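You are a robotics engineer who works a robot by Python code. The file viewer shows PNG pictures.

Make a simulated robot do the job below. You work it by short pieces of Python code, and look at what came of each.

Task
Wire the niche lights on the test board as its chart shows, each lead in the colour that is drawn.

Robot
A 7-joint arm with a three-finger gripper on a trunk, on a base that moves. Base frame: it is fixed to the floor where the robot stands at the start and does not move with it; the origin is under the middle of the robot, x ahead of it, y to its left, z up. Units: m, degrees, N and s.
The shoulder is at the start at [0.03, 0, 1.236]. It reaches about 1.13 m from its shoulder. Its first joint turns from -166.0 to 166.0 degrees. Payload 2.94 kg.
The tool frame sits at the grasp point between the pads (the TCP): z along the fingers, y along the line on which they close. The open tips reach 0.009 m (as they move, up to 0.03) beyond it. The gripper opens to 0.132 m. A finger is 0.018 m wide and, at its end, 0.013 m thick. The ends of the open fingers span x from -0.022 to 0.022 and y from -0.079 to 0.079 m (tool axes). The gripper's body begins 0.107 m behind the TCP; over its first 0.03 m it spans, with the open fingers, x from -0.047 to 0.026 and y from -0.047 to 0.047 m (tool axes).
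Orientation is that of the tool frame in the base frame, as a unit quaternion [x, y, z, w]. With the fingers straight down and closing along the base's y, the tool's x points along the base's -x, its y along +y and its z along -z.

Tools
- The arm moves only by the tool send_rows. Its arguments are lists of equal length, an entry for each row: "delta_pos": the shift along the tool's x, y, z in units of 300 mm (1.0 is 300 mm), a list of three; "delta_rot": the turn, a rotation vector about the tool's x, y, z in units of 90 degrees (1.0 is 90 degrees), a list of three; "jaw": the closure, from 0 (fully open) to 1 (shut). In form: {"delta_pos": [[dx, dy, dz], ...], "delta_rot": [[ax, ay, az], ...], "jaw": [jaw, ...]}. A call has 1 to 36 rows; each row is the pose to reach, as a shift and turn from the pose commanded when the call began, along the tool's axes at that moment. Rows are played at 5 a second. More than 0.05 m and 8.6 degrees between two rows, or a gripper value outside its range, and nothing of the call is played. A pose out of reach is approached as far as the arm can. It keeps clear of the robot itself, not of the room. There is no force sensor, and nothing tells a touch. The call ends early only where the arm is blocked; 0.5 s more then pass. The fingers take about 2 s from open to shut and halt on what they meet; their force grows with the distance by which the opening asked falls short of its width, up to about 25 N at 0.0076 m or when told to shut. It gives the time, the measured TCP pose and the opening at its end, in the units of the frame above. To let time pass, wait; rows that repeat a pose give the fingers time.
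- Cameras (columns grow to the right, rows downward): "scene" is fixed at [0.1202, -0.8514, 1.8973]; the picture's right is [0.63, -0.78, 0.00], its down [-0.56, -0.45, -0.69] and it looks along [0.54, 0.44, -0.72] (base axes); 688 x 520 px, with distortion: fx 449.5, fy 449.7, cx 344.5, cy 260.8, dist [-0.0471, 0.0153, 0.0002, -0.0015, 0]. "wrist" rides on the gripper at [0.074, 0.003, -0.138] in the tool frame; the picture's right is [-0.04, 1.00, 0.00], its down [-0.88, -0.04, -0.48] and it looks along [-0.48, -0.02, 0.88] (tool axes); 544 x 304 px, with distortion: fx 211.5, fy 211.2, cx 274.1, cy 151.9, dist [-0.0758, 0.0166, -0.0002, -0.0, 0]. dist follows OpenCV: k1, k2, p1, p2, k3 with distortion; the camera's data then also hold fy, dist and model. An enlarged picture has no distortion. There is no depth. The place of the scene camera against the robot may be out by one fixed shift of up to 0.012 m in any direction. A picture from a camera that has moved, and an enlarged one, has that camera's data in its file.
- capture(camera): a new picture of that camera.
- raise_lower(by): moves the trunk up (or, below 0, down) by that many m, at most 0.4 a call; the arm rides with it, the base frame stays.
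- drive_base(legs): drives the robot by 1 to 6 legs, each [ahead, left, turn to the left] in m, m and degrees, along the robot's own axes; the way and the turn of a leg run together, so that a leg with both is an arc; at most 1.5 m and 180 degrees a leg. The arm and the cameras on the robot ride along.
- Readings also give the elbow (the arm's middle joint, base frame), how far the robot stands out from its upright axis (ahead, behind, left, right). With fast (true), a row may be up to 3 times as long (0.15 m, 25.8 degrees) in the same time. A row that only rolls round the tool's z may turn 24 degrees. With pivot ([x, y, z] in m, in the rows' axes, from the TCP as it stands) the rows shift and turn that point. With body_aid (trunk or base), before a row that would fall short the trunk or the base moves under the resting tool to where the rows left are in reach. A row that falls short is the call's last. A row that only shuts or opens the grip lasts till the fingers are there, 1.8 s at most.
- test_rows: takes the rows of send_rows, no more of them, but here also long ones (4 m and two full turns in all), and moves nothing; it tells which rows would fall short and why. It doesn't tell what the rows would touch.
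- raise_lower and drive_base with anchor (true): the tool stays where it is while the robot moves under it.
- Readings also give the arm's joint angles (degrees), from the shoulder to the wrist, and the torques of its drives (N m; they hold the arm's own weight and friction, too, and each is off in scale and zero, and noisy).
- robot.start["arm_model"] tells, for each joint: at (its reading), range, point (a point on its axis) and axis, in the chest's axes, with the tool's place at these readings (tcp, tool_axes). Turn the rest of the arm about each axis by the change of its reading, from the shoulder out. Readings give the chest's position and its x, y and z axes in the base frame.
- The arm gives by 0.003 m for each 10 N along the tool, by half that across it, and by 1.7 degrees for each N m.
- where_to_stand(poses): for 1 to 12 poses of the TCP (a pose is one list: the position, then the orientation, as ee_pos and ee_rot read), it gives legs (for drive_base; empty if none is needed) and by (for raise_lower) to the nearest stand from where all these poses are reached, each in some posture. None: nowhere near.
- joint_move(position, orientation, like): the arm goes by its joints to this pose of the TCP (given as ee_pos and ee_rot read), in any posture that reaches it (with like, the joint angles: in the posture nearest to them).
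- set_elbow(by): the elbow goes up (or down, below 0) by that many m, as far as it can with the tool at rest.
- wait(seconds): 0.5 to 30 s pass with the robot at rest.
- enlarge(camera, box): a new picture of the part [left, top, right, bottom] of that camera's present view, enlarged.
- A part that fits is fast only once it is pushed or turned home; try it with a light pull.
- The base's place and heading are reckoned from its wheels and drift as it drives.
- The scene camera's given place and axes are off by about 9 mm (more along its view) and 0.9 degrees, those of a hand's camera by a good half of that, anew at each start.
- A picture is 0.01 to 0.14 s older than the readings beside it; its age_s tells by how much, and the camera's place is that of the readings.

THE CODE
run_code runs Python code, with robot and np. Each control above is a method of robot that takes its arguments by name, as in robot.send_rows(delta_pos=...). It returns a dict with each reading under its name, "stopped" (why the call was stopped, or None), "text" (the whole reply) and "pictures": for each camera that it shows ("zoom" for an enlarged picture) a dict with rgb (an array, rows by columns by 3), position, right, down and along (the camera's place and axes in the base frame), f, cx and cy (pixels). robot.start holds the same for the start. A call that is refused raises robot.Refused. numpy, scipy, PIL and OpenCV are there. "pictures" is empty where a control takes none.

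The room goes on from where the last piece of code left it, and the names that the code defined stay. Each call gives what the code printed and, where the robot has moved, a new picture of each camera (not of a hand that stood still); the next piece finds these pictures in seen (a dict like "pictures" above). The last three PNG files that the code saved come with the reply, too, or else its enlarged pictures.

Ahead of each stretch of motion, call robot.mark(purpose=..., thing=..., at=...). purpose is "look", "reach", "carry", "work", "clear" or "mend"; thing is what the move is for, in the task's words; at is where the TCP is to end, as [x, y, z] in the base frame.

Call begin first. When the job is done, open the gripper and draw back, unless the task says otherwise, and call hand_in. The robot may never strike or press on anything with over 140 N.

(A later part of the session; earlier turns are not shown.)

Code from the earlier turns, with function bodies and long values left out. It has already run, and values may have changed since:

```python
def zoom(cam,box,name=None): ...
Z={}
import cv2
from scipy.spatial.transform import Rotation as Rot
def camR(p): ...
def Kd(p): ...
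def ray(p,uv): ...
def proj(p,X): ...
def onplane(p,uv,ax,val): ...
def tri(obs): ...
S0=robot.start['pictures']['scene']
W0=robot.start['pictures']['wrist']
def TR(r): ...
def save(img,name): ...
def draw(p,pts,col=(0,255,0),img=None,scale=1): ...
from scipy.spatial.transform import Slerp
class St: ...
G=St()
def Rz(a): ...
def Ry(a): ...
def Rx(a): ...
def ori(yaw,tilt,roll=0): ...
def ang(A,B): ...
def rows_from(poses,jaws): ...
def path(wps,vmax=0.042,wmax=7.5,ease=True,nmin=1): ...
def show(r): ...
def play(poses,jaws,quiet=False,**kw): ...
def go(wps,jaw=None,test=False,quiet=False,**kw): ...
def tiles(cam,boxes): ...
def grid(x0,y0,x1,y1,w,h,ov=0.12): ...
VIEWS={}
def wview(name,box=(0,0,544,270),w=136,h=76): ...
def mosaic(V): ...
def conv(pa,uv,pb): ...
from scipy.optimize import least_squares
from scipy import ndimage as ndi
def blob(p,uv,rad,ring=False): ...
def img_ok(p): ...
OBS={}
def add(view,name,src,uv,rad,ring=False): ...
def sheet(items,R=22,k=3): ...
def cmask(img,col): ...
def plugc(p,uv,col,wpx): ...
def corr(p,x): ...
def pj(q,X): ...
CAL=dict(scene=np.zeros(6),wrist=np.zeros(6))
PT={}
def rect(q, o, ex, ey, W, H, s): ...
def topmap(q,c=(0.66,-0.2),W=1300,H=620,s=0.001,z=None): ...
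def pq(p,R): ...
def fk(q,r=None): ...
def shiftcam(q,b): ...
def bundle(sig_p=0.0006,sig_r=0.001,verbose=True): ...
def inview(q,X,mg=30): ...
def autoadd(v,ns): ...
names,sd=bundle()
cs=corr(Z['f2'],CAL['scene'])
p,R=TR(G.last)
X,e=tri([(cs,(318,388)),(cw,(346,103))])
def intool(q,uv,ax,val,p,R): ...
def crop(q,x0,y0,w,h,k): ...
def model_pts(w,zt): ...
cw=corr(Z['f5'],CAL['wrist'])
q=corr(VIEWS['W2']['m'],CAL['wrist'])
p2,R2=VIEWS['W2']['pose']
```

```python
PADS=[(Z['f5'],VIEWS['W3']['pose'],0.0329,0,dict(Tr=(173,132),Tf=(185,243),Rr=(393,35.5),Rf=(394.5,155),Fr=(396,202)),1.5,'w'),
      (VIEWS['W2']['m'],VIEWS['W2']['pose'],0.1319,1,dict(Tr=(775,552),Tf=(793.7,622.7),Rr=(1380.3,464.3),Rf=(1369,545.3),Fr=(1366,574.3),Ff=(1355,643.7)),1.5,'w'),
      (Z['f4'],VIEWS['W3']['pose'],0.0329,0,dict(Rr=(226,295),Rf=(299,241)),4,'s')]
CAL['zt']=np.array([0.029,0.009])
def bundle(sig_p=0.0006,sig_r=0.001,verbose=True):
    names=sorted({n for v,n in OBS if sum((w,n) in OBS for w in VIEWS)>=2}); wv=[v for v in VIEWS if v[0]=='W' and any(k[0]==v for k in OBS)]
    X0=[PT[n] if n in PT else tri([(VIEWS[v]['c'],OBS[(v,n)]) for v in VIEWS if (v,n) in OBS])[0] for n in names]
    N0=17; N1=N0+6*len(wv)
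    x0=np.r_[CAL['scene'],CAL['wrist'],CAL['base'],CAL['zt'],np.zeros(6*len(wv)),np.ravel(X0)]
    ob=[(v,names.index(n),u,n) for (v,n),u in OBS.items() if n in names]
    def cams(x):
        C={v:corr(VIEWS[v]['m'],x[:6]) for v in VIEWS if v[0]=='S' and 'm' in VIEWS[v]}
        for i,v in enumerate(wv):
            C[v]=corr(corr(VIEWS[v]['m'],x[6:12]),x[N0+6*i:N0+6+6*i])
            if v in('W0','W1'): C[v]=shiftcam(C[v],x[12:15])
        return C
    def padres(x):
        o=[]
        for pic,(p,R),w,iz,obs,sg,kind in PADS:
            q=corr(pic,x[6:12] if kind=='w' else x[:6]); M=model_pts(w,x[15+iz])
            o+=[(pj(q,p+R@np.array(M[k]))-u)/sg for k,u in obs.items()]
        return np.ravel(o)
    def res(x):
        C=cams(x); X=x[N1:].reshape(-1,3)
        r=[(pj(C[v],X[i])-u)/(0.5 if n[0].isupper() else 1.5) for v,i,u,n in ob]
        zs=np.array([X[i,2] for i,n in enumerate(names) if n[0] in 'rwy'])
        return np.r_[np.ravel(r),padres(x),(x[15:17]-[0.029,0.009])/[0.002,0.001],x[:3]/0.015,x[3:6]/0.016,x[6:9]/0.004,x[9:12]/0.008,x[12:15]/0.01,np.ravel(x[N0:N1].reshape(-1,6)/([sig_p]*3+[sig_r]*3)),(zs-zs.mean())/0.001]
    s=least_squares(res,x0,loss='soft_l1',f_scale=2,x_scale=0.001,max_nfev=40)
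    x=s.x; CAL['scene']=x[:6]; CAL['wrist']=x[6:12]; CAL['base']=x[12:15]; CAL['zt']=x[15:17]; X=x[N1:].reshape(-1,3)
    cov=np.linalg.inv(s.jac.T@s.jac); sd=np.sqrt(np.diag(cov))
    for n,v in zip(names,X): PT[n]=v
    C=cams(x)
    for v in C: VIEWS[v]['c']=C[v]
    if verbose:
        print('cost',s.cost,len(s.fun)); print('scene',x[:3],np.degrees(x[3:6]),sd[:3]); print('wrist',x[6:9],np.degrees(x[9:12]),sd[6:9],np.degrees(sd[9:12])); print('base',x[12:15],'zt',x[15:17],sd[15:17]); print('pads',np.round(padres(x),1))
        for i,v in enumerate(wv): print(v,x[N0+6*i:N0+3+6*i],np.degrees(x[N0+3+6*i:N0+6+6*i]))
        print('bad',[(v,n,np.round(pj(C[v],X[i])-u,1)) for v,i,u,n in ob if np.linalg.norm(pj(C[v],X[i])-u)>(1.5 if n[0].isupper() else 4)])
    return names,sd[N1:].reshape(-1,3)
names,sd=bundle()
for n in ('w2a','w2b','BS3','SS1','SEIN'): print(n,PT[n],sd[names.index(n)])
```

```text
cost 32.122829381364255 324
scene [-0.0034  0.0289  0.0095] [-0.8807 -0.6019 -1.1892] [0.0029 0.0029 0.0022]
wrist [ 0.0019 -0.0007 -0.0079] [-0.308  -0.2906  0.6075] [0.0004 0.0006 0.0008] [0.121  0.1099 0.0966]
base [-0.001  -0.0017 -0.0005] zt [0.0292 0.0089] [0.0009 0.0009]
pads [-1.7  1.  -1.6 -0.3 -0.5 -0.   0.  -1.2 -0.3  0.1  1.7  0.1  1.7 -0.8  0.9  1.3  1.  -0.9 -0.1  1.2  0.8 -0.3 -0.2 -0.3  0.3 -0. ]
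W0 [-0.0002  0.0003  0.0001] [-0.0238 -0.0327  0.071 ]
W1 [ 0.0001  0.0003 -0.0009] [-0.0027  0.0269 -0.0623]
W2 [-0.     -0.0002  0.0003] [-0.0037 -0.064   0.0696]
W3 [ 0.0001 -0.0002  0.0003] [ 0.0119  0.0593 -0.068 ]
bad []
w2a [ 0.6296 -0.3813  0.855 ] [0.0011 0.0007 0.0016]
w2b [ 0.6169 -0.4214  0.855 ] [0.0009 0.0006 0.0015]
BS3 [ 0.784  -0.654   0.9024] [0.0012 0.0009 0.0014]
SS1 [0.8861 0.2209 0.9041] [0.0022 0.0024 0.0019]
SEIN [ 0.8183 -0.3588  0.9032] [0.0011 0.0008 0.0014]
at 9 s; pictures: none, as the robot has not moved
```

```python
from scipy.spatial import ConvexHull
DIM=dict(L=0.026,W=0.013,H=0.013,r=0.002)
_s=np.array([[np.cos(a)*np.cos(b),np.sin(a)*np.cos(b),np.sin(b)] for b in np.radians(np.arange(-90,91,22.5)) for a in np.radians(np.arange(0,360,22.5))])
def colimg(rgb,col):
    f=rgb.astype(np.float32)
    c={'r':f[...,0]-f[...,1],'y':(f[...,0]+f[...,1])/2-f[...,2],'w':f[...,2]+1.5*(f[...,2]-f[...,0])}[col]
    return cv2.GaussianBlur(c,(0,0),0.8)
def pjm(q,X):
    c=(X-q['position'])@np.array([q['right'],q['down'],q['along']]).T
    return np.c_[q['f']*c[:,0]/c[:,2]+q['cx'],q['f']*c[:,1]/c[:,2]+q['cy']]
def box_pts(D):
    h=np.array([D['L'],D['W'],D['H']])/2-D['r']
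    return np.sign(_s+1e-9)*h+_s*D['r']
def _ring(x,r): a=np.radians(np.arange(0,360,15)); return np.c_[np.full(len(a),x),r*np.cos(a),r*np.sin(a)]
def relief_pts(D): return np.r_[_ring(-D['L']/2,0.0045),_ring(-D['L']/2-0.010,0.0033)]
def pin_pts(D): return np.r_[_ring(D['L']/2,0.00275),_ring(D['L']/2+0.0085,0.00275),_ring(D['L']/2+0.010,0.0015)]
def outline(q,c,R,P):
    U=pjm(q,c+P@R.T); h=ConvexHull(U).vertices; return U[h],P[h]
def samples(q,c,R,P,step):
    U,Q=outline(q,c,R,P); out=[]
    U2=np.roll(U,-1,0);Q2=np.roll(Q,-1,0); l=np.linalg.norm(U2-U,axis=1); s=np.r_[0,np.cumsum(l)]
    t=np.arange(0,s[-1],step); i=np.searchsorted(s,t,'right')-1; f=((t-s[i])/l[i])[:,None]
    d=(U2-U)[i]/l[i][:,None]; return Q[i]*(1-f)+Q2[i]*f, np.c_[d[:,1],-d[:,0]]
def inside(poly,U,mg):
    cnt=poly.astype(np.float32); return np.array([cv2.pointPolygonTest(cnt,(float(u[0]),float(u[1])),True)>-mg for u in U])
def plugR(yaw,pitch=0,roll=0): return Rz(yaw)@Ry(-pitch)@Rx(roll)
def fitplug(qs,col,c,yaw,free='xya',pitch=0,roll=0,D=None,rng=(0.003,0.002,0.001,0.0007,0.0007)):
    D=dict(DIM if D is None else D)
    par=dict(x=c[0],y=c[1],z=c[2],a=np.radians(yaw)*0.01,p=np.radians(pitch)*0.01,o=np.radians(roll)*0.01,**D); keys=list(free)
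    def pose(par): return np.array([par['x'],par['y'],par['z']]),plugR(np.degrees(par['a']*100),np.degrees(par['p']*100),np.degrees(par['o']*100))
    CI=[colimg(q['rgb'],col) for q in qs]
    for rg in rng:
        c,R=pose(par); data=[]; Dc={k:par[k] for k in DIM}
        for q,ci in zip(qs,CI):
            ppm=q['f']/((c-q['position'])@q['along'])
            ob=outline(q,c,R,box_pts(Dc))[0]; orl=outline(q,c,R,relief_pts(Dc))[0]; op=outline(q,c,R,pin_pts(Dc))[0]
            for kind,P in (('b',box_pts(Dc)),('r',relief_pts(Dc))):
                Q,N=samples(q,c,R,P,max(0.0006*ppm,1)); U=pjm(q,c+Q@R.T)
                ok=~inside(orl,U,0.0006*ppm) if kind=='b' else (~inside(ob,U,0.0008*ppm))&(Q[:,0]>-Dc['L']/2-0.0092)
                if kind=='b': ok&=~inside(op,U,0.0003*ppm)
                Q,N,U=Q[ok],N[ok],U[ok]
                if not len(Q): continue
                t=np.arange(-rg*ppm-1,rg*ppm+1.01,0.25); XY=U[:,None]+t[None,:,None]*N[:,None]
                v=ndi.map_coordinates(ci,[XY[...,1],XY[...,0]],order=1,mode='nearest'); g=-np.gradient(ndi.gaussian_filter1d(v,2,axis=1),axis=1)
                j=g.argmax(1); st=g.max(1); ok=(st>0.3*np.median(st))&(j>0)&(j<len(t)-1)
                data.append((q,kind,Q[ok],N[ok],(U+t[j][:,None]*N)[ok],ppm))
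        def res(x):
            pr=dict(par); pr.update(zip(keys,x)); c,R=pose(pr); o=[]
            for q,kind,Q,N,E,ppm in data:
                if kind=='b': Q=Q*np.array([pr['L']/Dc['L'],pr['W']/Dc['W'],pr['H']/Dc['H']])
                else: Q=Q-[(pr['L']-Dc['L'])/2,0,0]
                o.append(((pjm(q,c+Q@R.T)-E)*N).sum(1)/ppm*1000)
            return np.concatenate(o)
        s=least_squares(res,[par[k] for k in keys],loss='cauchy',f_scale=max(0.25,rg*200),x_scale=0.001); par.update(zip(keys,s.x))
    c,R=pose(par)
    return dict(c=c,R=R,yaw=np.degrees(par['a']*100),pitch=np.degrees(par['p']*100),roll=np.degrees(par['o']*100),D={k:round(par[k],5) for k in DIM},err=float(np.median(np.abs(s.fun))),n=len(s.fun))
def overlay(q,c,R,size=0.07,px=330,D=None,extra=()):
    D=DIM if D is None else D
    ppm=q['f']/((c-q['position'])@q['along']); k=px/(size*ppm); u=pj(q,c)
    M=np.array([[k,0,px/2-k*u[0]],[0,k,px/2-k*u[1]]]); im=cv2.warpAffine(q['rgb'],M,(px,px),flags=cv2.INTER_CUBIC)
    im=np.clip((im/255.)**0.8*255*1.1,0,255).astype(np.uint8)
    for P in (box_pts(D),relief_pts(D),pin_pts(D)):
        Q,N=samples(q,c,R,P,5/k)
        for U in pjm(q,c+Q@R.T): w=M@[U[0],U[1],1]; cv2.circle(im,(int(round(w[0])),int(round(w[1]))),0,(0,255,0),-1)
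    for X in extra:
        w=M@np.r_[pj(q,X),1]; cv2.drawMarker(im,(int(round(w[0])),int(round(w[1]))),(255,0,255),0,9,1)
    return im
ims=[]
for n,yaw,vs in (('w2b',-15,('W3','S0','W2')),('r4a',-163,('W3','S0','W2')),('w1b',-52,('W3','S0','W2'))):
    qs=[VIEWS[v]['c'] for v in vs]; f=fitplug(qs,n[0],PT[n],yaw,'xyzaLWH'); print(n,f['c'],f['yaw'],f['D'],f['err'])
    ims.append(np.vstack([overlay(q,f['c'],f['R'],D=f['D']) for q in qs[:2]]))
save(np.hstack(ims),'a.png')
```

```text
w2b [ 0.6179 -0.4214  0.8543] -17.239155940399854 {'L': np.float64(0.02452), 'W': np.float64(0.01316), 'H': np.float64(0.01143), 'r': 0.002} 0.08843539820805763
r4a [ 0.5041 -0.653   0.8543] -160.53975027801968 {'L': np.float64(0.0249), 'W': np.float64(0.01282), 'H': np.float64(0.01162), 'r': 0.002} 0.11454066069163127
w1b [ 0.6395 -0.3042  0.8549] -51.93710413036123 {'L': np.float64(0.02505), 'W': np.float64(0.01243), 'H': np.float64(0.01222), 'r': 0.002} 0.09058978463136312
at 9 s; pictures: a.png
```

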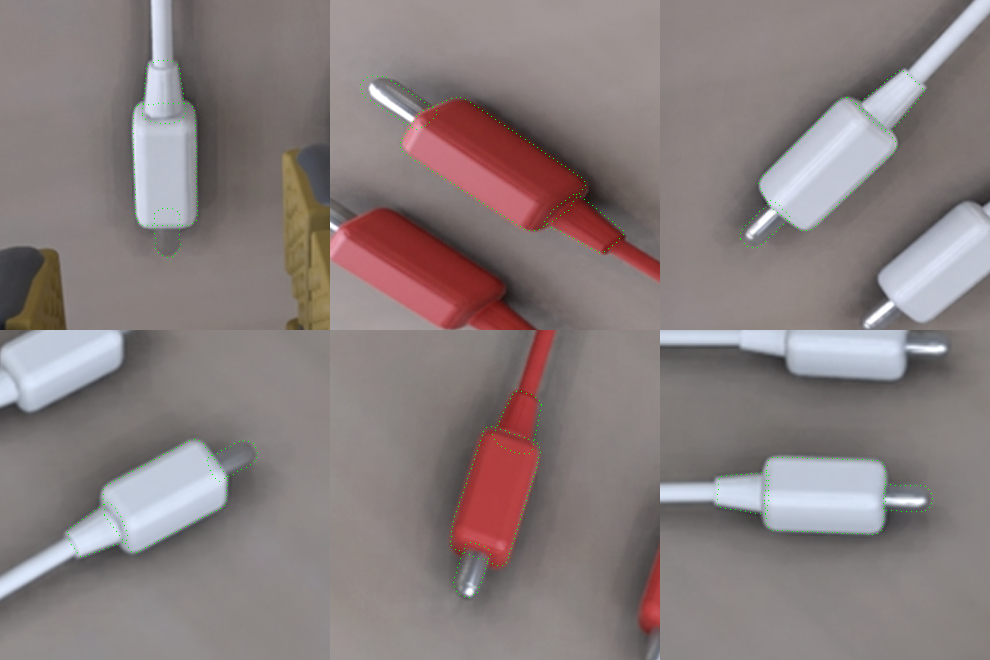

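```python
DIM=dict(L=0.025,W=0.0128,H=0.0118,r=0.002)
def relief_pts(D): return np.r_[_ring(-D['L']/2,0.0041),_ring(-D['L']/2-0.010,0.003)]
def pin_pts(D): return np.r_[_ring(D['L']/2,0.00265),_ring(D['L']/2+0.008,0.00265),_ring(D['L']/2+0.0097,0.0018),_ring(D['L']/2+0.0104,0.0005)]
TILT=10.
def grasp_pose(c,yaw,h0=0.0008,back=0.0015,tilt=None):
    a=np.radians(TILT if tilt is None else tilt)
    X=DIM['L']/2-back-(0.022*np.cos(a)+0.0295*np.sin(a)); Zz=-DIM['H']/2+h0+0.022*np.sin(a)+0.0297*np.cos(a)
    return np.array(c)+Rz(yaw)@[X,0,Zz], ori(yaw,np.degrees(a))
def wz(X,w=90,h=51):
    # sharp hand-camera picture around the point X, with corrected camera
    p=robot.capture(camera='wrist')['pictures']['wrist'] if G.wp is None or G.wt!=G.last['time'] else G.wp
    G.wp=p;G.wt=G.last['time']
    u=proj(corr(p,CAL['wrist']),X)[0]; x=int(np.clip(u[0]-w/2,0,544-w)); y=int(np.clip(u[1]-h/2,0,304-h))
    return corr(zoom('wrist',[x,y,x+w,y+h]),CAL['wrist'])
G.wp=None
def sz(X,w=114,h=86):
    u=proj(corr(S0,CAL['scene']),X)[0]; x=int(np.clip(u[0]-w/2,0,688-w)); y=int(np.clip(u[1]-h/2,0,520-h))
    return corr(zoom('scene',[x,y,x+w,y+h]),CAL['scene'])
f=fitplug([VIEWS[v]['c'] for v in ('W3','S0','W2')],'w',PT['w2b'],-17,'xyza'); print(f['c'],f['yaw'])
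gp,gR=grasp_pose(f['c'],f['yaw']); print(gp, G.p-TR(G.last)[0])
robot.mark(purpose='reach',thing='white lead',at=gp.tolist())
r=go([(gp+[0,0,0.016],gR)],jaw=0.78)
q=wz(f['c'],120,68); qs=sz(f['c'])
f2=fitplug([q],'w',f['c'],f['yaw'],'xya'); print(f2['c'],f2['yaw'],f2['err'])
f3=fitplug([q],'w',f['c'],f['yaw'],'xyza'); print(f3['c'],f3['yaw'],f3['err'])
f4=fitplug([q,VIEWS['S0']['c'],VIEWS['W3']['c']],'w',f['c'],f['yaw'],'xyza'); print(f4['c'],f4['yaw'],f4['err'])
p,R=TR(G.last); M=model_pts(r['gripper_width'],0.0293); ex=[p+R@np.array(v) for v in M.values()]
save(np.hstack([overlay(q,f2['c'],f2['R'],px=450,extra=ex),overlay(qs,f2['c'],f2['R'],px=450,size=0.1,extra=ex)]),'a.png'); print(G.p-p)
```

```text
[ 0.6177 -0.4214  0.8544] -17.3675659671616
[ 0.6027 -0.4167  0.8823] [-0.001   0.0004 -0.0005]
t 10.5 pos [0.6049, -0.4159, 0.8993] w 0.0287 q [29.0, 24.5, 33.0, 98.0, 8.9, 14.5, -20.1] stop None
[ 0.6169 -0.4222  0.8544] -17.34911880621645 0.1789029312875285
[ 0.6151 -0.4215  0.8572] -17.381318137402328 0.10832686829975777
[ 0.6175 -0.4215  0.8547] -17.429437181375036 0.20359519522430006
[-0.0022 -0.0008 -0.001 ]
at 10 s; pictures: scene, wrist, a.png
```

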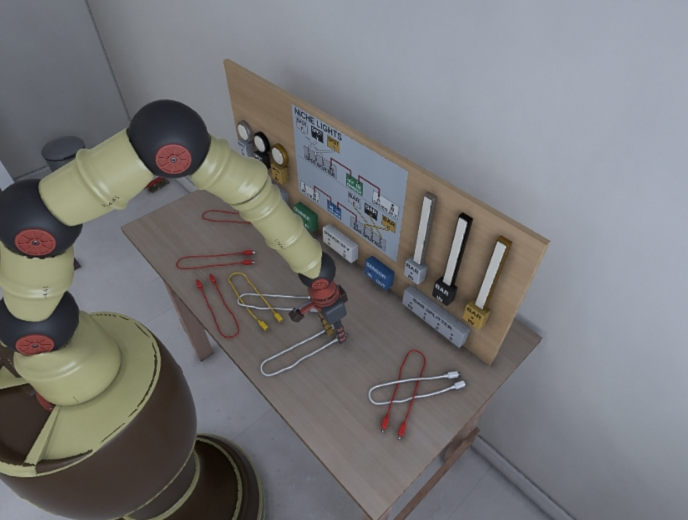

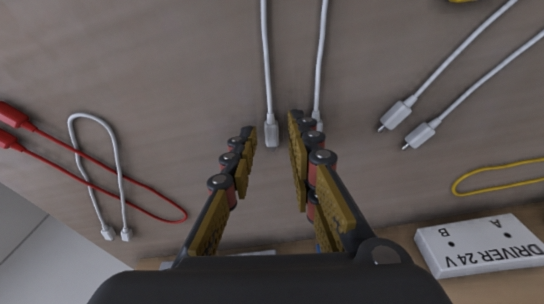

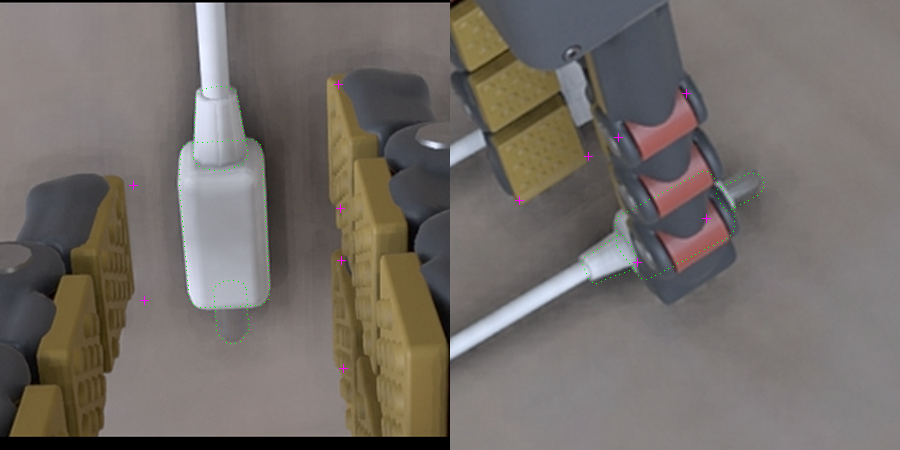

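```python
r2=robot.capture(camera='wrist'); print(r2['text']); print(G.last['text'])
p0,R0=TR(robot.start); TN_R=R0.T@camR(W0); TN_p=R0.T@(W0['position']-p0)
def tool_of(pic):
    R=camR(pic)@TN_R.T; return np.array(pic['position'])-R@TN_p,R
print(TN_p)
for nm,pic in (('now',r2['pictures']['wrist']),('seen',seen['wrist']),('wp',G.wp),('last',G.last['pictures'].get('wrist'))):
    if pic is not None: pp,RR=tool_of(pic); print(nm,pp,np.degrees(Rot.from_matrix(G.R.T@RR).as_rotvec()))
print('cmd',G.p,np.degrees(Rot.from_matrix(G.R.T@TR(G.last)[1]).as_rotvec()))
for v in ('W1','W2','W3'):
    pp,RR=tool_of(VIEWS[v]['m']); print(v,pp-VIEWS[v]['pose'][0],ang(RR,VIEWS[v]['pose'][1]))
save(np.zeros((4,4,3),np.uint8),'a.png')
```

```text
taken
time: 10.5
ee_pos: [0.6049, -0.4159, 0.8993]
ee_rot: [0.15, 0.985, -0.012, 0.087]
gripper_width: 0.0287
joint angles: [29.0, 24.5, 33.0, 98.0, 8.9, 14.5, -20.1]
joint torques: [4.25, -27.24, -20.6, -8.29, -0.12, -0.41, 0.03]
elbow: [0.3707, -0.3013, 1.5271]
joints allow a turn about the tool's z of: [190.0, -150.0]
trunk travel left (down, up): [-0.3, 0.24]
robot x, y, heading: [0.0774, -0.1547, 0.1]
stands out: [0.562, 0.291, 0.271, 0.313]
chest position: [0.0807, -0.1562, 1.2341]
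chest axes: [[1.0, 0.0008, -0.0048], [-0.0008, 1.0, 0.0014], [0.0048, -0.0014, 1.0]]
[ 0.074   0.003  -0.1376]
now [ 0.6043 -0.4168  0.8995] [-0.0858 -0.18   -0.0901]
seen [ 0.6043 -0.4168  0.8995] [-0.0858 -0.18   -0.0901]
wp [ 0.6043 -0.4168  0.8995] [-0.0858 -0.18   -0.0901]
cmd [ 0.6027 -0.4167  0.8983] [-0.1496 -0.0736 -0.037 ]
W1 [ 0.0033 -0.0004  0.0002] 0.13099550978772828
W2 [ 0.0003 -0.0001  0.0012] 0.1890994802159299
W3 [0.0009 0.0002 0.0011] 0.18226379462358025
at 10 s; pictures: none, as the robot has not moved
```

```python
TN_p=np.array([0.074,0.003,-0.1376])
PADS[0]=(PADS[0][0],tool_of(PADS[0][0]))+PADS[0][2:]
PADS[1]=(PADS[1][0],tool_of(PADS[1][0]))+PADS[1][2:]
PADS[2]=(PADS[2][0],tool_of(PADS[0][0]))+PADS[2][2:5]+(6,'s')
wview('W4'); VIEWS['W4']['m']=mosaic(VIEWS['W4']); VIEWS['W4']['c']=corr(VIEWS['W4']['m'],CAL['wrist'])
save(sheet([(VIEWS[v]['m'],pj(VIEWS[v]['c'],PT[n]),v+n) for v in ('W4',) for n in PT if inview(VIEWS[v]['c'],PT[n])],R=60,k=1),'a.png')
autoadd('W4','DRA DRB w1a w1b w2b w3b r4b'.split())
names,sd=bundle()
for n in ('w2a','w2b','BS3','SS1','SEIN'): print(n,PT[n],sd[names.index(n)])
```

```text
cost 83.66796932494401 344
scene [-0.0025  0.0269  0.0085] [-0.9201 -0.6052 -1.2432] [0.0028 0.0029 0.0022]
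wrist [ 0.0025  0.0003 -0.008 ] [-0.3354 -0.3534  0.624 ] [0.0004 0.0006 0.0008] [0.1159 0.1073 0.0947]
base [-0.0011 -0.0017  0.001 ] zt [0.03  0.009] [0.0009 0.0009]
pads [-0.6  0.8 -0.7 -0.6  0.3  0.3  0.7 -1.1  0.3  0.1  0.   0.4  0.2 -0.3  0.   0.8  0.3 -1.1 -0.8  1.   0.2 -0.3 -0.4 -0.3 -0.1 -0.1]
W0 [-0.0001  0.0002 -0.0001] [-0.02   -0.0269  0.0727]
W1 [ 0.0001  0.0003 -0.0006] [-0.006   0.0249 -0.0728]
W2 [-0.0002 -0.0002  0.0005] [-0.0071 -0.0204  0.0072]
W3 [-0.0001 -0.0002  0.0008] [-0.0083  0.1215 -0.121 ]
W4 [ 0.0004 -0.0002 -0.0009] [ 0.0348 -0.0778  0.1208]
bad [('W3', 'r4b', array([3.6, 2.3])), ('W4', 'w1b', array([-0.8,  4. ])), ('W4', 'w2b', array([ 4.2, -1.5])), ('W4', 'w3b', array([ 8.8, -0.2])), ('W4', 'r4b', array([-14.5,  -7.8]))]
w2a [ 0.6309 -0.3814  0.8554] [0.0011 0.0007 0.0015]
w2b [ 0.6179 -0.4221  0.8561] [0.0009 0.0006 0.0015]
BS3 [ 0.7857 -0.6543  0.9029] [0.0012 0.0009 0.0014]
SS1 [0.8869 0.2211 0.9044] [0.0022 0.0022 0.0019]
SEIN [ 0.8199 -0.3588  0.9035] [0.0012 0.0007 0.0014]
at 10 s; pictures: a.png
```

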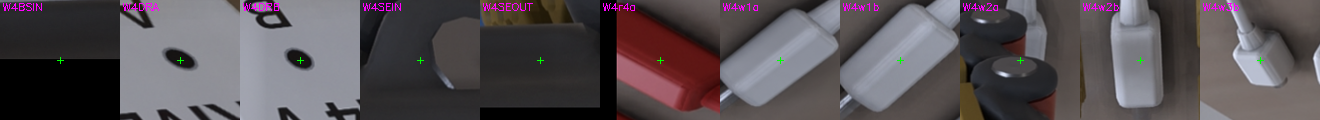

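```python
YAW=dict(r4a=-161,r4b=-163,w3b=-32,w2a=-14,w2b=-17,w1a=-52,w1b=-52,y2a=-100,y2b=-98,r2a=-45,r2b=-45,r1a=-60,r1b=-60,y1b=87,r3a=70)
OBS[('W4','r4a')]=pj(VIEWS['W4']['c'],PT['r4a'])
for (v,n) in list(OBS):
    if n in YAW:
        q=VIEWS[v]['c']
        try:
            f=fitplug([q],n[0],PT[n],YAW[n],'xya'); u=pj(q,f['c'])
            if f['err']>0.3 or abs(f['yaw']-YAW[n])>6: print('drop',v,n,f['err'],f['yaw']); del OBS[(v,n)]
            else: OBS[(v,n)]=u
        except Exception as e: print('fail',v,n); del OBS[(v,n)]
names,sd=bundle(sig_p=0.0008)
for n in ('w2a','w2b','w1a','BS3','SS1','SEIN'): print(n,PT[n],sd[names.index(n)])
q=VIEWS['W4']['c']; q0=corr(VIEWS['W4']['m'],CAL['wrist'])
for n in ('w2b','w1a','w1b'):
    f=fitplug([q0],'w',PT[n],YAW[n],'xyza'); print(n,f['c'],f['yaw'],f['err'])
print('shift of this view',q['position']-q0['position'])
```

```text
cost 17.085526797247507 346
scene [-0.0018  0.0276  0.0106] [-0.9094 -0.6533 -1.216 ] [0.0028 0.0029 0.0024]
wrist [ 0.0025  0.0005 -0.0081] [-0.2918 -0.368   0.6025] [0.0004 0.0006 0.0008] [0.1233 0.1102 0.0945]
base [-0.001  -0.0019  0.0007] zt [0.0299 0.0088] [0.0009 0.0009]
pads [-0.6  0.8 -0.7 -0.6  0.3  0.3  0.7 -1.1  0.3  0.1  0.   0.3  0.2 -0.4  0.   0.8  0.2 -1.1 -0.8  1.   0.2 -0.3 -0.3 -0.5  0.1 -0.3]
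W0 [-0.0002  0.0004  0.0001] [-0.0197 -0.0123  0.074 ]
W1 [ 0.0001  0.0002 -0.0009] [-0.0044  0.0201 -0.0666]
W2 [-0.0003 -0.0002  0.0002] [ 0.0051 -0.0388  0.0249]
W3 [ 0.0001 -0.0004 -0.    ] [ 0.0019  0.0327 -0.0819]
W4 [0.0005 0.0002 0.0001] [ 0.003  -0.0017  0.0438]
bad []
w2a [ 0.6309 -0.3816  0.8553] [0.0011 0.0007 0.0015]
w2b [ 0.6183 -0.4217  0.8552] [0.0009 0.0006 0.0015]
w1a [ 0.6739 -0.2796  0.8552] [0.0012 0.0008 0.0015]
BS3 [ 0.7843 -0.654   0.9038] [0.0012 0.0009 0.0014]
SS1 [0.8863 0.2204 0.9044] [0.0022 0.0023 0.0019]
SEIN [ 0.8187 -0.359   0.904 ] [0.0012 0.0008 0.0014]
w2b [ 0.6158 -0.4214  0.8584] -17.35887534301129 0.1035045834197664
w1a [ 0.6725 -0.2806  0.856 ] -53.11455579540862 0.05896510979149929
w1b [ 0.6393 -0.3049  0.8556] -51.833253261172146 0.053739377527164386
shift of this view [0.0004 0.0004 0.0001]
at 10 s; pictures: none, as the robot has not moved
```

```python
ZP=0.8552
def cur():
    if G.wp is None or G.wt!=G.last['time']:
        G.wp=robot.capture(camera='wrist')['pictures']['wrist']; G.wt=G.last['time']
    return tool_of(G.wp)
def grasp_pose(c,yaw,h0=0.0008,back=0.0015,tilt=None):
    a=np.radians(TILT if tilt is None else tilt)
    X=DIM['L']/2-back-(0.022*np.cos(a)+0.030*np.sin(a)); Zz=-DIM['H']/2+h0+0.022*np.sin(a)+0.030*np.cos(a)
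    return np.array(c)+Rz(yaw)@[X,0,Zz], ori(yaw,np.degrees(a))
def inhand(c,R):
    p,Rt=cur(); return Rt.T@(c-p), Rt.T@R
c=PT['w2b'].copy(); q=wz(c); f=fitplug([q],'w',c,-17.4,'xya'); print(f['c'],f['yaw'])
gp,gR=grasp_pose(f['c'],f['yaw']); tgt=G.p+(gp-cur()[0]); print(gp,tgt)
r=go([(tgt,gR)],vmax=0.008,ease=False)
r=play([(G.p,G.R)],[0.965])
print(r['text']); print(cur()[0])
q=wz(f['c']); qs=sz(f['c'])
f2=fitplug([q],'w',f['c'],f['yaw'],'xya'); print(f2['c'],f2['yaw'],f2['err'],inhand(f2['c'],f2['R'])[0])
p,R=cur(); M=model_pts(r['gripper_width'],0.030); ex=[p+R@np.array(v) for v in M.values()]
save(np.hstack([overlay(q,f2['c'],f2['R'],px=550,size=0.06,extra=ex),overlay(qs,f2['c'],f2['R'],px=550,size=0.08,extra=ex)]),'a.png')
```

```text
[ 0.6178 -0.4221  0.8552] -17.394126268361727
[ 0.6026 -0.4173  0.8835] [ 0.601  -0.4173  0.8823]
t 11.4 pos [0.6015, -0.4168, 0.8828] w 0.0287 q [29.2, 25.8, 34.0, 97.2, 10.1, 13.1, -21.5] stop None
t 12.4 pos [0.6012, -0.4173, 0.8831] w 0.0128 q [29.2, 25.8, 34.0, 97.2, 10.0, 13.1, -21.4] stop None
time: 12.4
ee_pos: [0.6012, -0.4173, 0.8831]
ee_rot: [0.15, 0.985, -0.012, 0.087]
gripper_width: 0.0128
joint angles: [29.2, 25.8, 34.0, 97.2, 10.0, 13.1, -21.4]
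joint torques: [3.1, -26.26, -19.46, -7.15, -0.23, -0.13, 0.09]
elbow: [0.3772, -0.3082, 1.5122]
joints allow a turn about the tool's z of: [190.0, -150.0]
trunk travel left (down, up): [-0.3, 0.24]
robot x, y, heading: [0.0774, -0.1547, 0.1]
stands out: [0.557, 0.291, 0.271, 0.314]
chest position: [0.0813, -0.1564, 1.2352]
chest axes: [[1.0, 0.0008, -0.0043], [-0.0008, 1.0, 0.0013], [0.0043, -0.0013, 1.0]]
[ 0.601  -0.4183  0.8836]
[ 0.6164 -0.4232  0.8552] -18.17364353103702 0.04163877958379252 [-0.0109 -0.0001  0.0307]
at 12 s; pictures: scene, wrist, a.png
```

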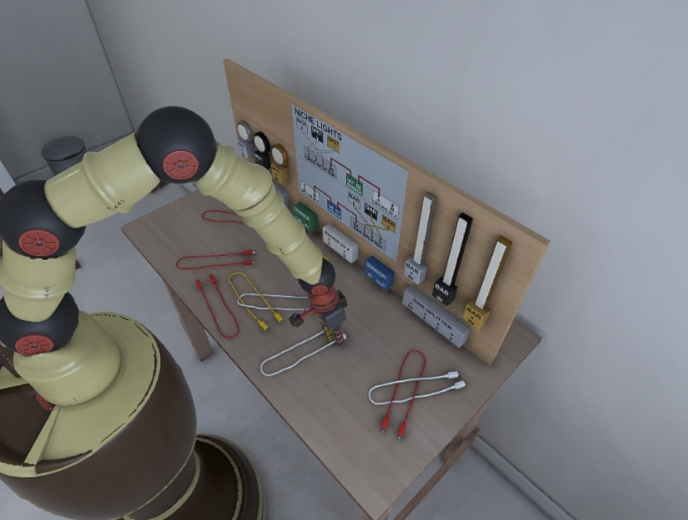

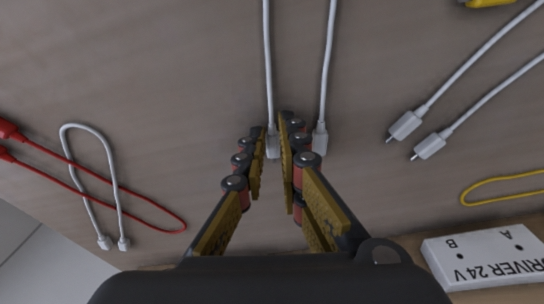

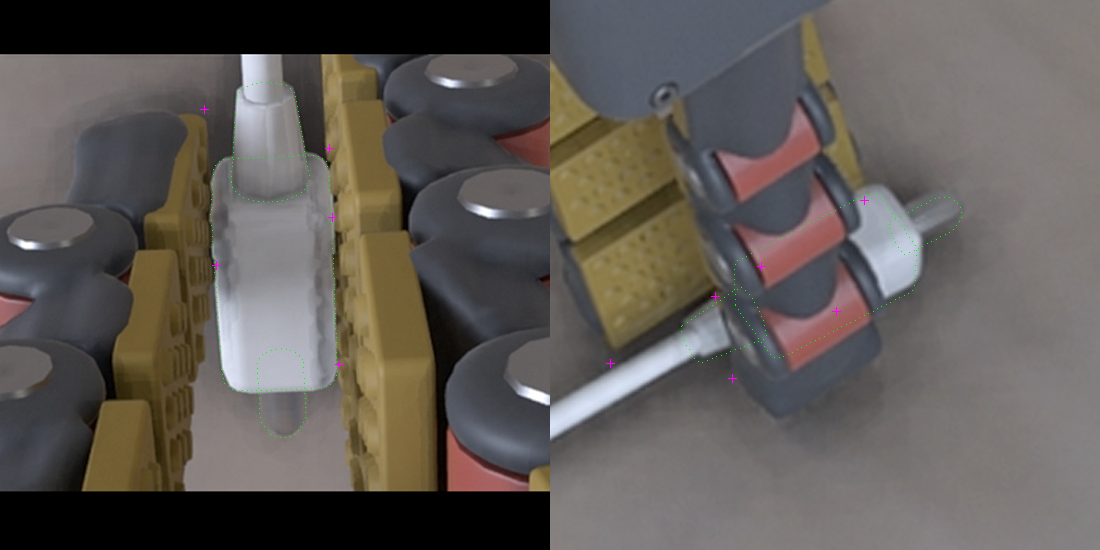

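```python
G.hc,G.hR=inhand(f2['c'],f2['R']); G.col='w'
robot.mark(purpose='carry',thing='white lead',at=[0.86,0.224,0.933])
p=G.p.copy()
r=go([(p+[-0.003,0.002,0.05],G.R),([0.60,-0.385,1.25],ori(-12,10)),([0.62,-0.33,1.39],ori(-6.7,10))],vmax=0.04)
def held(show_=True):
    p,R=cur(); c=p+R@G.hc; Rp=R@G.hR; return c,Rp
c,Rp=held(); q=wz(c)
save(overlay(q,c,Rp,px=450,size=0.06),'a.png')
```

```text
t 16.5 pos [0.6203, -0.3318, 1.3918] w 0.0128 q [20.2, 0.7, 8.1, 89.2, 2.2, 72.0, -13.9] stop None
at 18 s; pictures: scene, wrist, a.png
```

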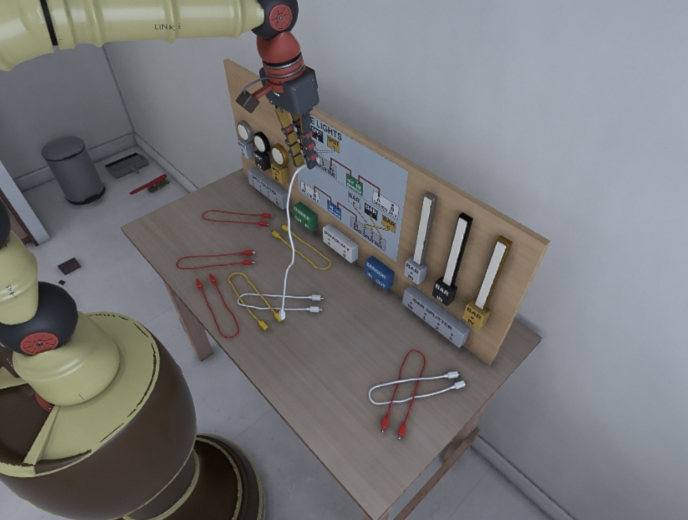

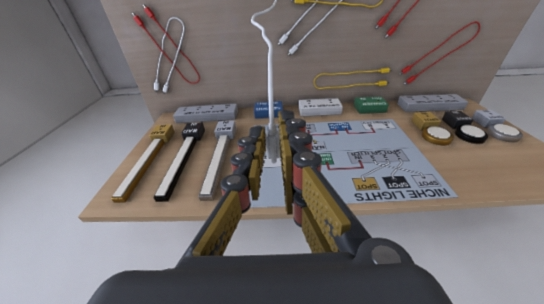

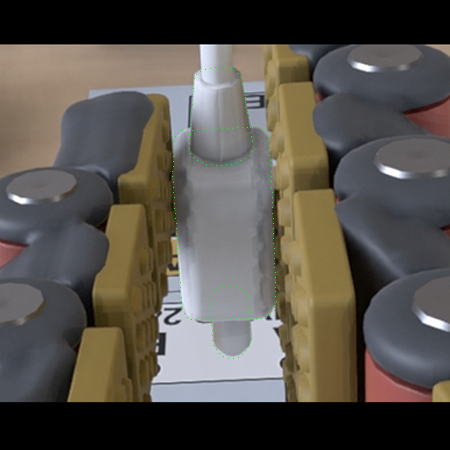

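```python
SC=corr(S0,CAL['scene'])
o,v=ray(SC,(282,319))
for z in (0.85,0.87,0.89,0.91,0.93): print(onplane(SC,(282,319),2,z))
qs=sz(onplane(SC,(282,300),2,0.9),150,112); save(qs['rgb'],'a.png')
wview('W5',box=(60,0,544,230)); VIEWS['W5']['m']=mosaic(VIEWS['W5']); VIEWS['W5']['c']=corr(VIEWS['W5']['m'],CAL['wrist'])
for n,uv in (('DIIN',None),('DIOUT',None),('SSi',None)):
    nb=Rz(-6.7)[:,0]; o,v=ray(VIEWS['S0']['c'],OBS[('S0',n)]); PT[n]=o+v*((PT['SSIN']-o)@nb)/(v@nb)
save(sheet([(VIEWS[v]['m'],pj(VIEWS[v]['c'],PT[n]),v+n) for v in ('W5',) for n in PT if n[0].isupper() and inview(VIEWS[v]['c'],PT[n])],R=20,k=2),'b.png')
```

```text
[ 0.5598 -0.2563  0.85  ]
[ 0.5509 -0.2681  0.87  ]
[ 0.5421 -0.2799  0.89  ]
[ 0.5333 -0.2916  0.91  ]
[ 0.5245 -0.3034  0.93  ]
at 21 s; pictures: a.png, b.png
```

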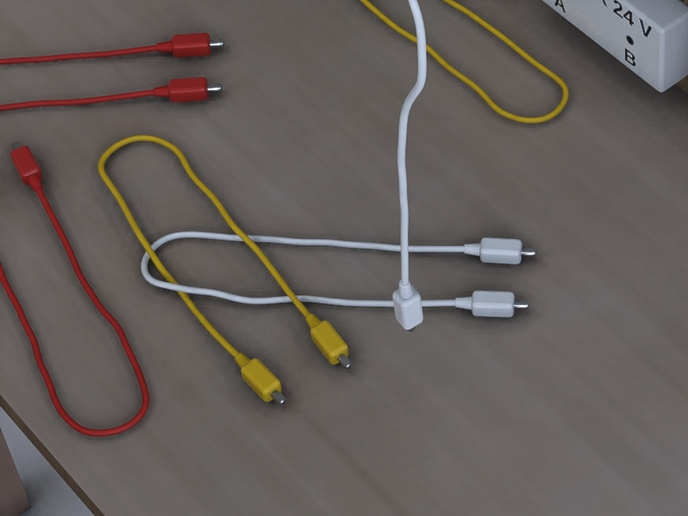

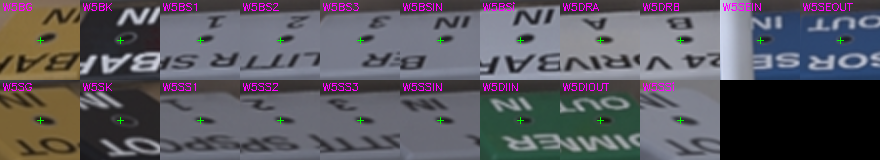

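```python
autoadd('W5','BG BS1 BS2 BS3 BSIN BSi DRA DRB SEOUT SG SS1 SS2 SS3 SSIN DIIN DIOUT SSi'.split())
names,sd=bundle(sig_p=0.001,sig_r=0.0012)
SOCK={n:PT[n].copy() for n in PT if n[0].isupper()}
A=np.array(list(SOCK.values())); c0=A.mean(0); nb=np.linalg.svd(A-c0)[2][2]; nb*=np.sign(nb[0]); BYAW=np.degrees(np.arctan2(nb[1],nb[0])); print('normal',nb,BYAW)
NB=Rz(BYAW)[:,0]; LB=Rz(BYAW)[:,1]
for n,X in SOCK.items(): print(n,X,round((X-c0)@nb*1000,1),round((X-c0)@LB*1000,1))
_path=path
def path(wps,vmax=0.042,wmax=7.5,ease=True,nmin=1,ramp=None):
    if ramp is None: return _path(wps,vmax,wmax,ease,nmin)
    fine=[(G.p,G.R)]+_path(wps,vmax/10,wmax/10,False); L=(len(fine)-1)/10; a,b=ramp
    n=int(np.ceil(L+a/2+b/2)); i=np.arange(n)+0.5; w=np.minimum(1,np.minimum(i/max(a,.1),(n-i)/max(b,.1)))
    u=np.cumsum(w)/w.sum()*(len(fine)-1); sl=Slerp(np.arange(len(fine)),Rot.from_matrix(np.array([f[1] for f in fine]))); P=np.array([f[0] for f in fine])
    u=np.clip(u,0,len(fine)-1)
    return [(np.array([np.interp(x,np.arange(len(fine)),P[:,k]) for k in range(3)]),sl(x).as_matrix()) for x in u]
TIP=DIM['L']/2+0.0104
def ins_pose(s,gap):
    # tool pose with the pin's tip `gap` in front of the socket's mouth
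    Rp=Rz(BYAW); Rt=Rp@G.hR.T; c=np.array(s)-NB*(gap+TIP); return c-Rt@G.hc,Rt
ip,iR=ins_pose(SOCK['SS2'],0.015); print(ip,ang(iR,ori(BYAW,10)))
robot.mark(purpose='carry',thing='white lead to SPOT SPLITTER 2',at=ins_pose(SOCK['SS2'],-0.0104)[0].tolist())
ps=path([([0.635,0.30,1.385],iR)],vmax=0.04,ramp=(6.5,6.5))
p_,R_=G.p,G.R; G.p,G.R=ps[-1]
ps2=path([([0.635,0.295,1.33],iR),([0.64,0.19,1.19],iR),([0.75,0.185,1.0],iR),(ip-NB*0.02+[0,0,0.008],iR),(ip,iR)],vmax=0.032,ramp=(2,4)); G.p,G.R=p_,R_
print(len(ps),len(ps2))
r=play(ps,[G.jaw]*len(ps)); r=play(ps2,[G.jaw]*len(ps2))
c,Rp=held(); q=wz(c+Rp[:,0]*0.02); qs=sz(SOCK['SS2'])
save(np.hstack([overlay(q,c,Rp,px=500,size=0.09,extra=[SOCK['SS2']]),overlay(qs,c,Rp,px=500,size=0.12,extra=[SOCK['SS2']])]),'a.png')
```

```text
cost 235.944860045148 392
scene [-0.0008  0.0301  0.0162] [-0.8352 -0.7304 -1.1416] [0.0029 0.0027 0.0027]
wrist [ 0.0025  0.001  -0.0082] [-0.1435 -0.3493  0.6142] [0.0004 0.0006 0.0008] [0.125  0.1163 0.0943]
base [ 0.0009 -0.002   0.0008] zt [0.0298 0.0087] [0.001  0.0009]
pads [-0.5  0.8 -0.7 -0.5  0.2  0.2  0.7 -1.1  0.3  0.1  0.   0.3  0.1 -0.3  0.   0.7  0.3 -1.2 -0.7  0.9  0.3 -0.3  0.1 -0.6  0.5 -0.4]
W0 [0.0003 0.0007 0.0015] [-0.008   0.0049  0.1054]
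W1 [-0.0004 -0.0007 -0.0011] [ 0.019   0.0528 -0.0449]
W2 [-0.0006 -0.0001  0.0014] [ 0.0011 -0.011   0.0482]
W3 [ 0.0001 -0.0005  0.0001] [ 0.0071  0.0449 -0.0601]
W4 [ 0.0005  0.0001 -0.0004] [-0.0061  0.0186  0.0735]
W5 [ 0.0002  0.0028 -0.0019] [-0.0399 -0.1919 -0.1112]
bad [('S0', 'SSIN', array([-1.9,  4. ])), ('W5', 'BG', array([ -0.2, -15.2])), ('W5', 'BS3', array([-2.6,  3. ])), ('W5', 'BSIN', array([0.2, 4.8])), ('W5', 'BSi', array([-0.1,  6.8])), ('W5', 'DRA', array([1.3, 3.5])), ('W5', 'DRB', array([0.3, 4.3])), ('W5', 'SEOUT', array([ 0.2, -2.6])), ('W5', 'SSIN', array([2., 2.])), ('W5', 'DIIN', array([ 0.3, -1.5]))]
normal [ 0.9927 -0.1202 -0.0107] -6.904368863522248
BG [ 0.7787 -0.6873  1.013 ] 0.5 -474.6
BK [ 0.7895 -0.5934  1.0134] -0.2 -380.2
BS1 [ 0.7929 -0.5636  0.904 ] 0.9 -350.1
BS2 [ 0.7877 -0.608   0.904 ] 1.0 -394.9
BS3 [ 0.7824 -0.6523  0.9038] 1.1 -439.5
BSIN [ 0.7983 -0.5141  0.9045] 0.2 -300.4
BSi [ 0.8    -0.4995  1.0137] -1.0 -285.7
DRA [ 0.8359 -0.1839  0.9058] -2.1 31.9
DRB [ 0.8284 -0.2527  0.9054] -1.3 -37.2
SEIN [ 0.8169 -0.359   0.9043] 0.1 -144.1
SEOUT [ 0.8122 -0.4025  0.904 ] 0.6 -187.9
SG [0.8661 0.0641 1.0146] -3.2 281.8
SK [0.8779 0.1589 1.0144] -2.8 377.4
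SS1 [0.8877 0.2219 0.9027] 0.5 441.1
SS2 [0.8823 0.177  0.9027] 0.6 395.8
SS3 [0.877  0.1321 0.9026] 0.8 350.6
SSIN [0.862  0.0736 0.9093] -7.2 290.8
DIIN [ 0.8528 -0.0736  0.9019] 1.4 143.5
DIOUT [ 0.8585 -0.0293  0.9013] 1.7 188.2
SSi [0.9027 0.2729 0.9996] 8.2 493.4
[0.8286 0.1833 0.931 ] 0.8047525130623648
23 21
t 27.0 pos [0.6333, 0.3006, 1.3839] w 0.0128 q [-43.6, 25.4, 4.1, 60.7, -7.9, 82.9, 50.1] stop None
t 31.9 pos [0.8288, 0.1817, 0.9304] w 0.0128 q [-26.6, 50.5, 18.7, 58.4, -8.0, 43.6, 38.0] stop None
at 32 s; pictures: scene, wrist, a.png
```

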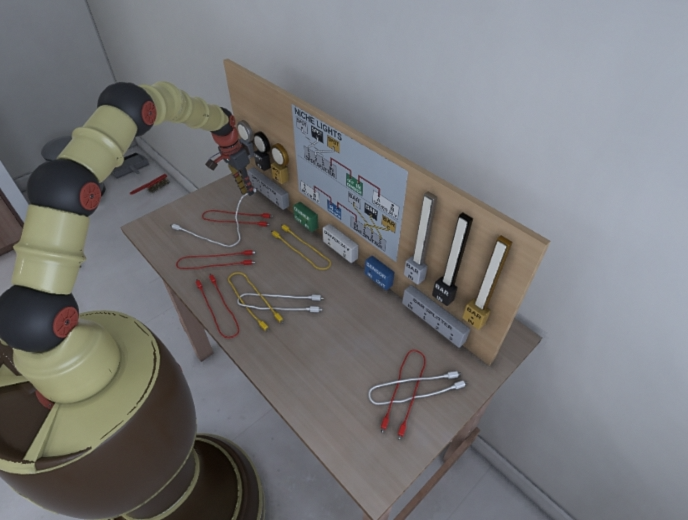

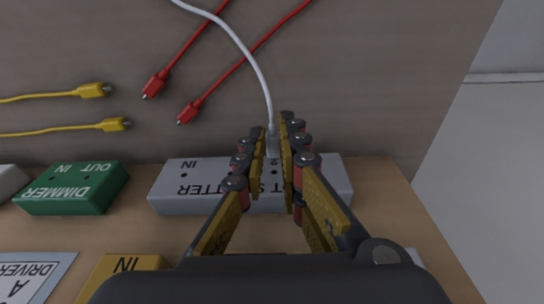

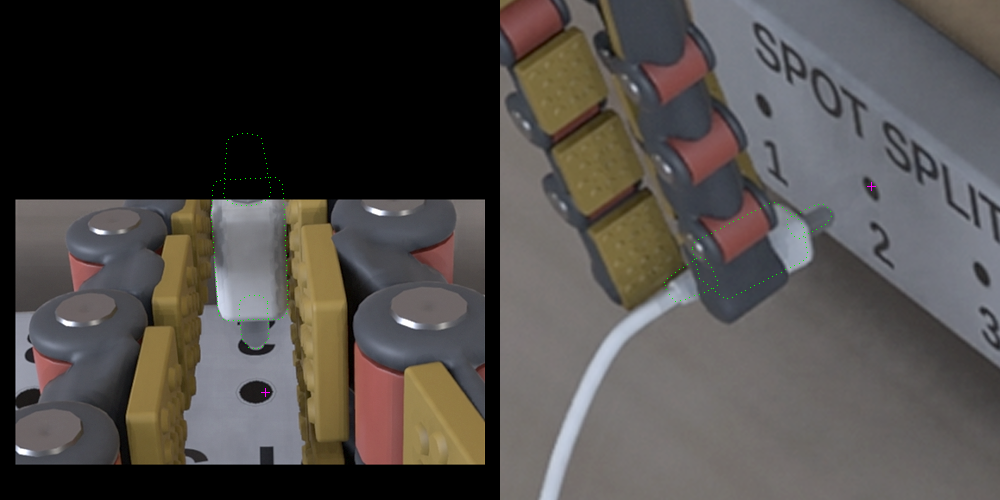

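```python
for k in [k for k in OBS if k[0]=='W5']: del OBS[k]
names,sd=bundle(sig_p=0.001,sig_r=0.0012,verbose=False)
for n in ('DIIN','DIOUT','SSi'):
    nb=Rz(-6.7)[:,0]; o,v=ray(VIEWS['S0']['c'],OBS[('S0',n)]); PT[n]=o+v*((PT['SS3']-o)@nb)/(v@nb)
def blob2(q,X,search=0.005,ring=False):
    # socket centre: match of a dark disc on the rectified face, then centroid
    s=0.0001; N=int(2*(search+0.007)/s); im=rect(q,X,-LB,[0,0,-1],N,N,s).astype(np.float32).mean(2)
    yy,xx=np.mgrid[-50:51,-50:51]; d=np.hypot(xx,yy)*s
    T=np.where(d<0.0027,-1.0/(d<0.0027).sum(),0)+np.where((d>0.0031)&(d<0.0039),1.0/((d>0.0031)&(d<0.0039)).sum(),0)
    sc=cv2.filter2D(im,-1,T.astype(np.float32)); m=int(search/s); c=N//2; sub=sc[c-m:c+m+1,c-m:c+m+1]
    j=np.unravel_index(sub.argmax(),sub.shape); u=np.array([j[1]+c-m,j[0]+c-m],float)
    a=np.radians(np.arange(0,360,6)); D=np.c_[np.cos(a),np.sin(a)]; t=np.arange(18,42,0.25); g=cv2.GaussianBlur(im,(0,0),1)
    for it in range(3):
        XY=u+t[None,:,None]*D[:,None]; v=ndi.map_coordinates(g,[XY[...,1],XY[...,0]],order=1); gr=np.gradient(ndi.gaussian_filter1d(v,4,axis=1),axis=1)
        rr=t[gr.argmax(1)]; E=u+rr[:,None]*D
        def rs(x):
            e=E-x[:2]; an=np.arctan2(e[:,1],e[:,0]); return np.hypot(*e.T)-x[2]-x[3]*np.cos(2*an)-x[4]*np.sin(2*an)
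        so=least_squares(rs,[*u,28,0,0],loss='cauchy',f_scale=1.0); u=so.x[:2]
    Xn=X-LB*(u[0]-N/2)*s+np.array([0,0,-1.])*(u[1]-N/2)*s
    return Xn,dict(r=round(so.x[2]*s*1000,2),err=round(float(np.median(abs(so.fun)))*s*1000,3),sc=round(float(sub.max())))
BYAW=-6.7; NB=Rz(BYAW)[:,0]; LB=Rz(BYAW)[:,1]
wview('W6'); VIEWS['W6']['m']=mosaic(VIEWS['W6']); 
for v in ('W5','W6'): VIEWS[v]['c']=corr(VIEWS[v]['m'],CAL['wrist'])
it=[]
for v,ns in (('W5','BG BS1 BS2 BS3 BSIN BSi DRA DRB SEOUT SG SS1 SS2 SS3 SSIN DIIN DIOUT SSi'),('W6','SS2 SSIN DIIN DIOUT')):
    for n in ns.split():
        X,info=blob2(VIEWS[v]['c'],PT[n],0.006); OBS[(v,n)]=pj(VIEWS[v]['c'],X); it.append((VIEWS[v]['c'],OBS[(v,n)],v+n)); print(v,n,np.round((X-PT[n])*1000,1),info)
save(sheet(it,R=22,k=2),'a.png')
```

```text
W5 BG [ 0.2  1.6 -2.3] {'r': np.float64(3.07), 'err': 0.103, 'sc': 46}
W5 BS1 [ 0.2  2.  -1.4] {'r': np.float64(3.12), 'err': 0.153, 'sc': 49}
W5 BS2 [ 0.2  2.1 -2. ] {'r': np.float64(3.08), 'err': 0.107, 'sc': 50}
W5 BS3 [ 0.2  2.  -1.6] {'r': np.float64(3.07), 'err': 0.106, 'sc': 46}
W5 BSIN [ 0.2  2.1 -1. ] {'r': np.float64(3.06), 'err': 0.114, 'sc': 48}
W5 BSi [ 0.2  1.7 -1.6] {'r': np.float64(3.12), 'err': 0.084, 'sc': 68}
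W5 DRA [ 0.3  2.2 -1.5] {'r': np.float64(3.25), 'err': 0.138, 'sc': 55}
W5 DRB [ 0.2  1.9 -0.7] {'r': np.float64(3.13), 'err': 0.108, 'sc': 61}
W5 SEOUT [ 0.2  1.9 -1.2] {'r': np.float64(2.84), 'err': 0.076, 'sc': 32}
W5 SG [ 0.2  1.5 -0.1] {'r': np.float64(2.96), 'err': 0.121, 'sc': 39}
W5 SS1 [ 0.3  2.1 -0.3] {'r': np.float64(3.18), 'err': 0.09, 'sc': 37}
W5 SS2 [ 0.2  2.  -0.3] {'r': np.float64(3.2), 'err': 0.11, 'sc': 36}
W5 SS3 [ 0.2  1.8 -0.1] {'r': np.float64(3.14), 'err': 0.111, 'sc': 36}
W5 SSIN [ 0.2  2.1 -0.3] {'r': np.float64(3.16), 'err': 0.109, 'sc': 38}
W5 DIIN [ 0.2  1.8 -0.2] {'r': np.float64(2.63), 'err': 0.107, 'sc': 25}
W5 DIOUT [ 0.2  1.8 -0.4] {'r': np.float64(2.71), 'err': 0.091, 'sc': 28}
W5 SSi [ 0.2  1.9 -0.1] {'r': np.float64(3.26), 'err': 0.095, 'sc': 40}
W6 SS2 [-0.1 -0.6 -0.8] {'r': np.float64(3.18), 'err': 0.018, 'sc': 70}
W6 SSIN [-0.1 -0.8 -0.8] {'r': np.float64(3.17), 'err': 0.018, 'sc': 75}
W6 DIIN [-0.2 -1.3 -0.8] {'r': np.float64(3.09), 'err': 0.026, 'sc': 69}
W6 DIOUT [-0.2 -1.3 -0.8] {'r': np.float64(3.11), 'err': 0.02, 'sc': 70}
at 32 s; pictures: a.png
```

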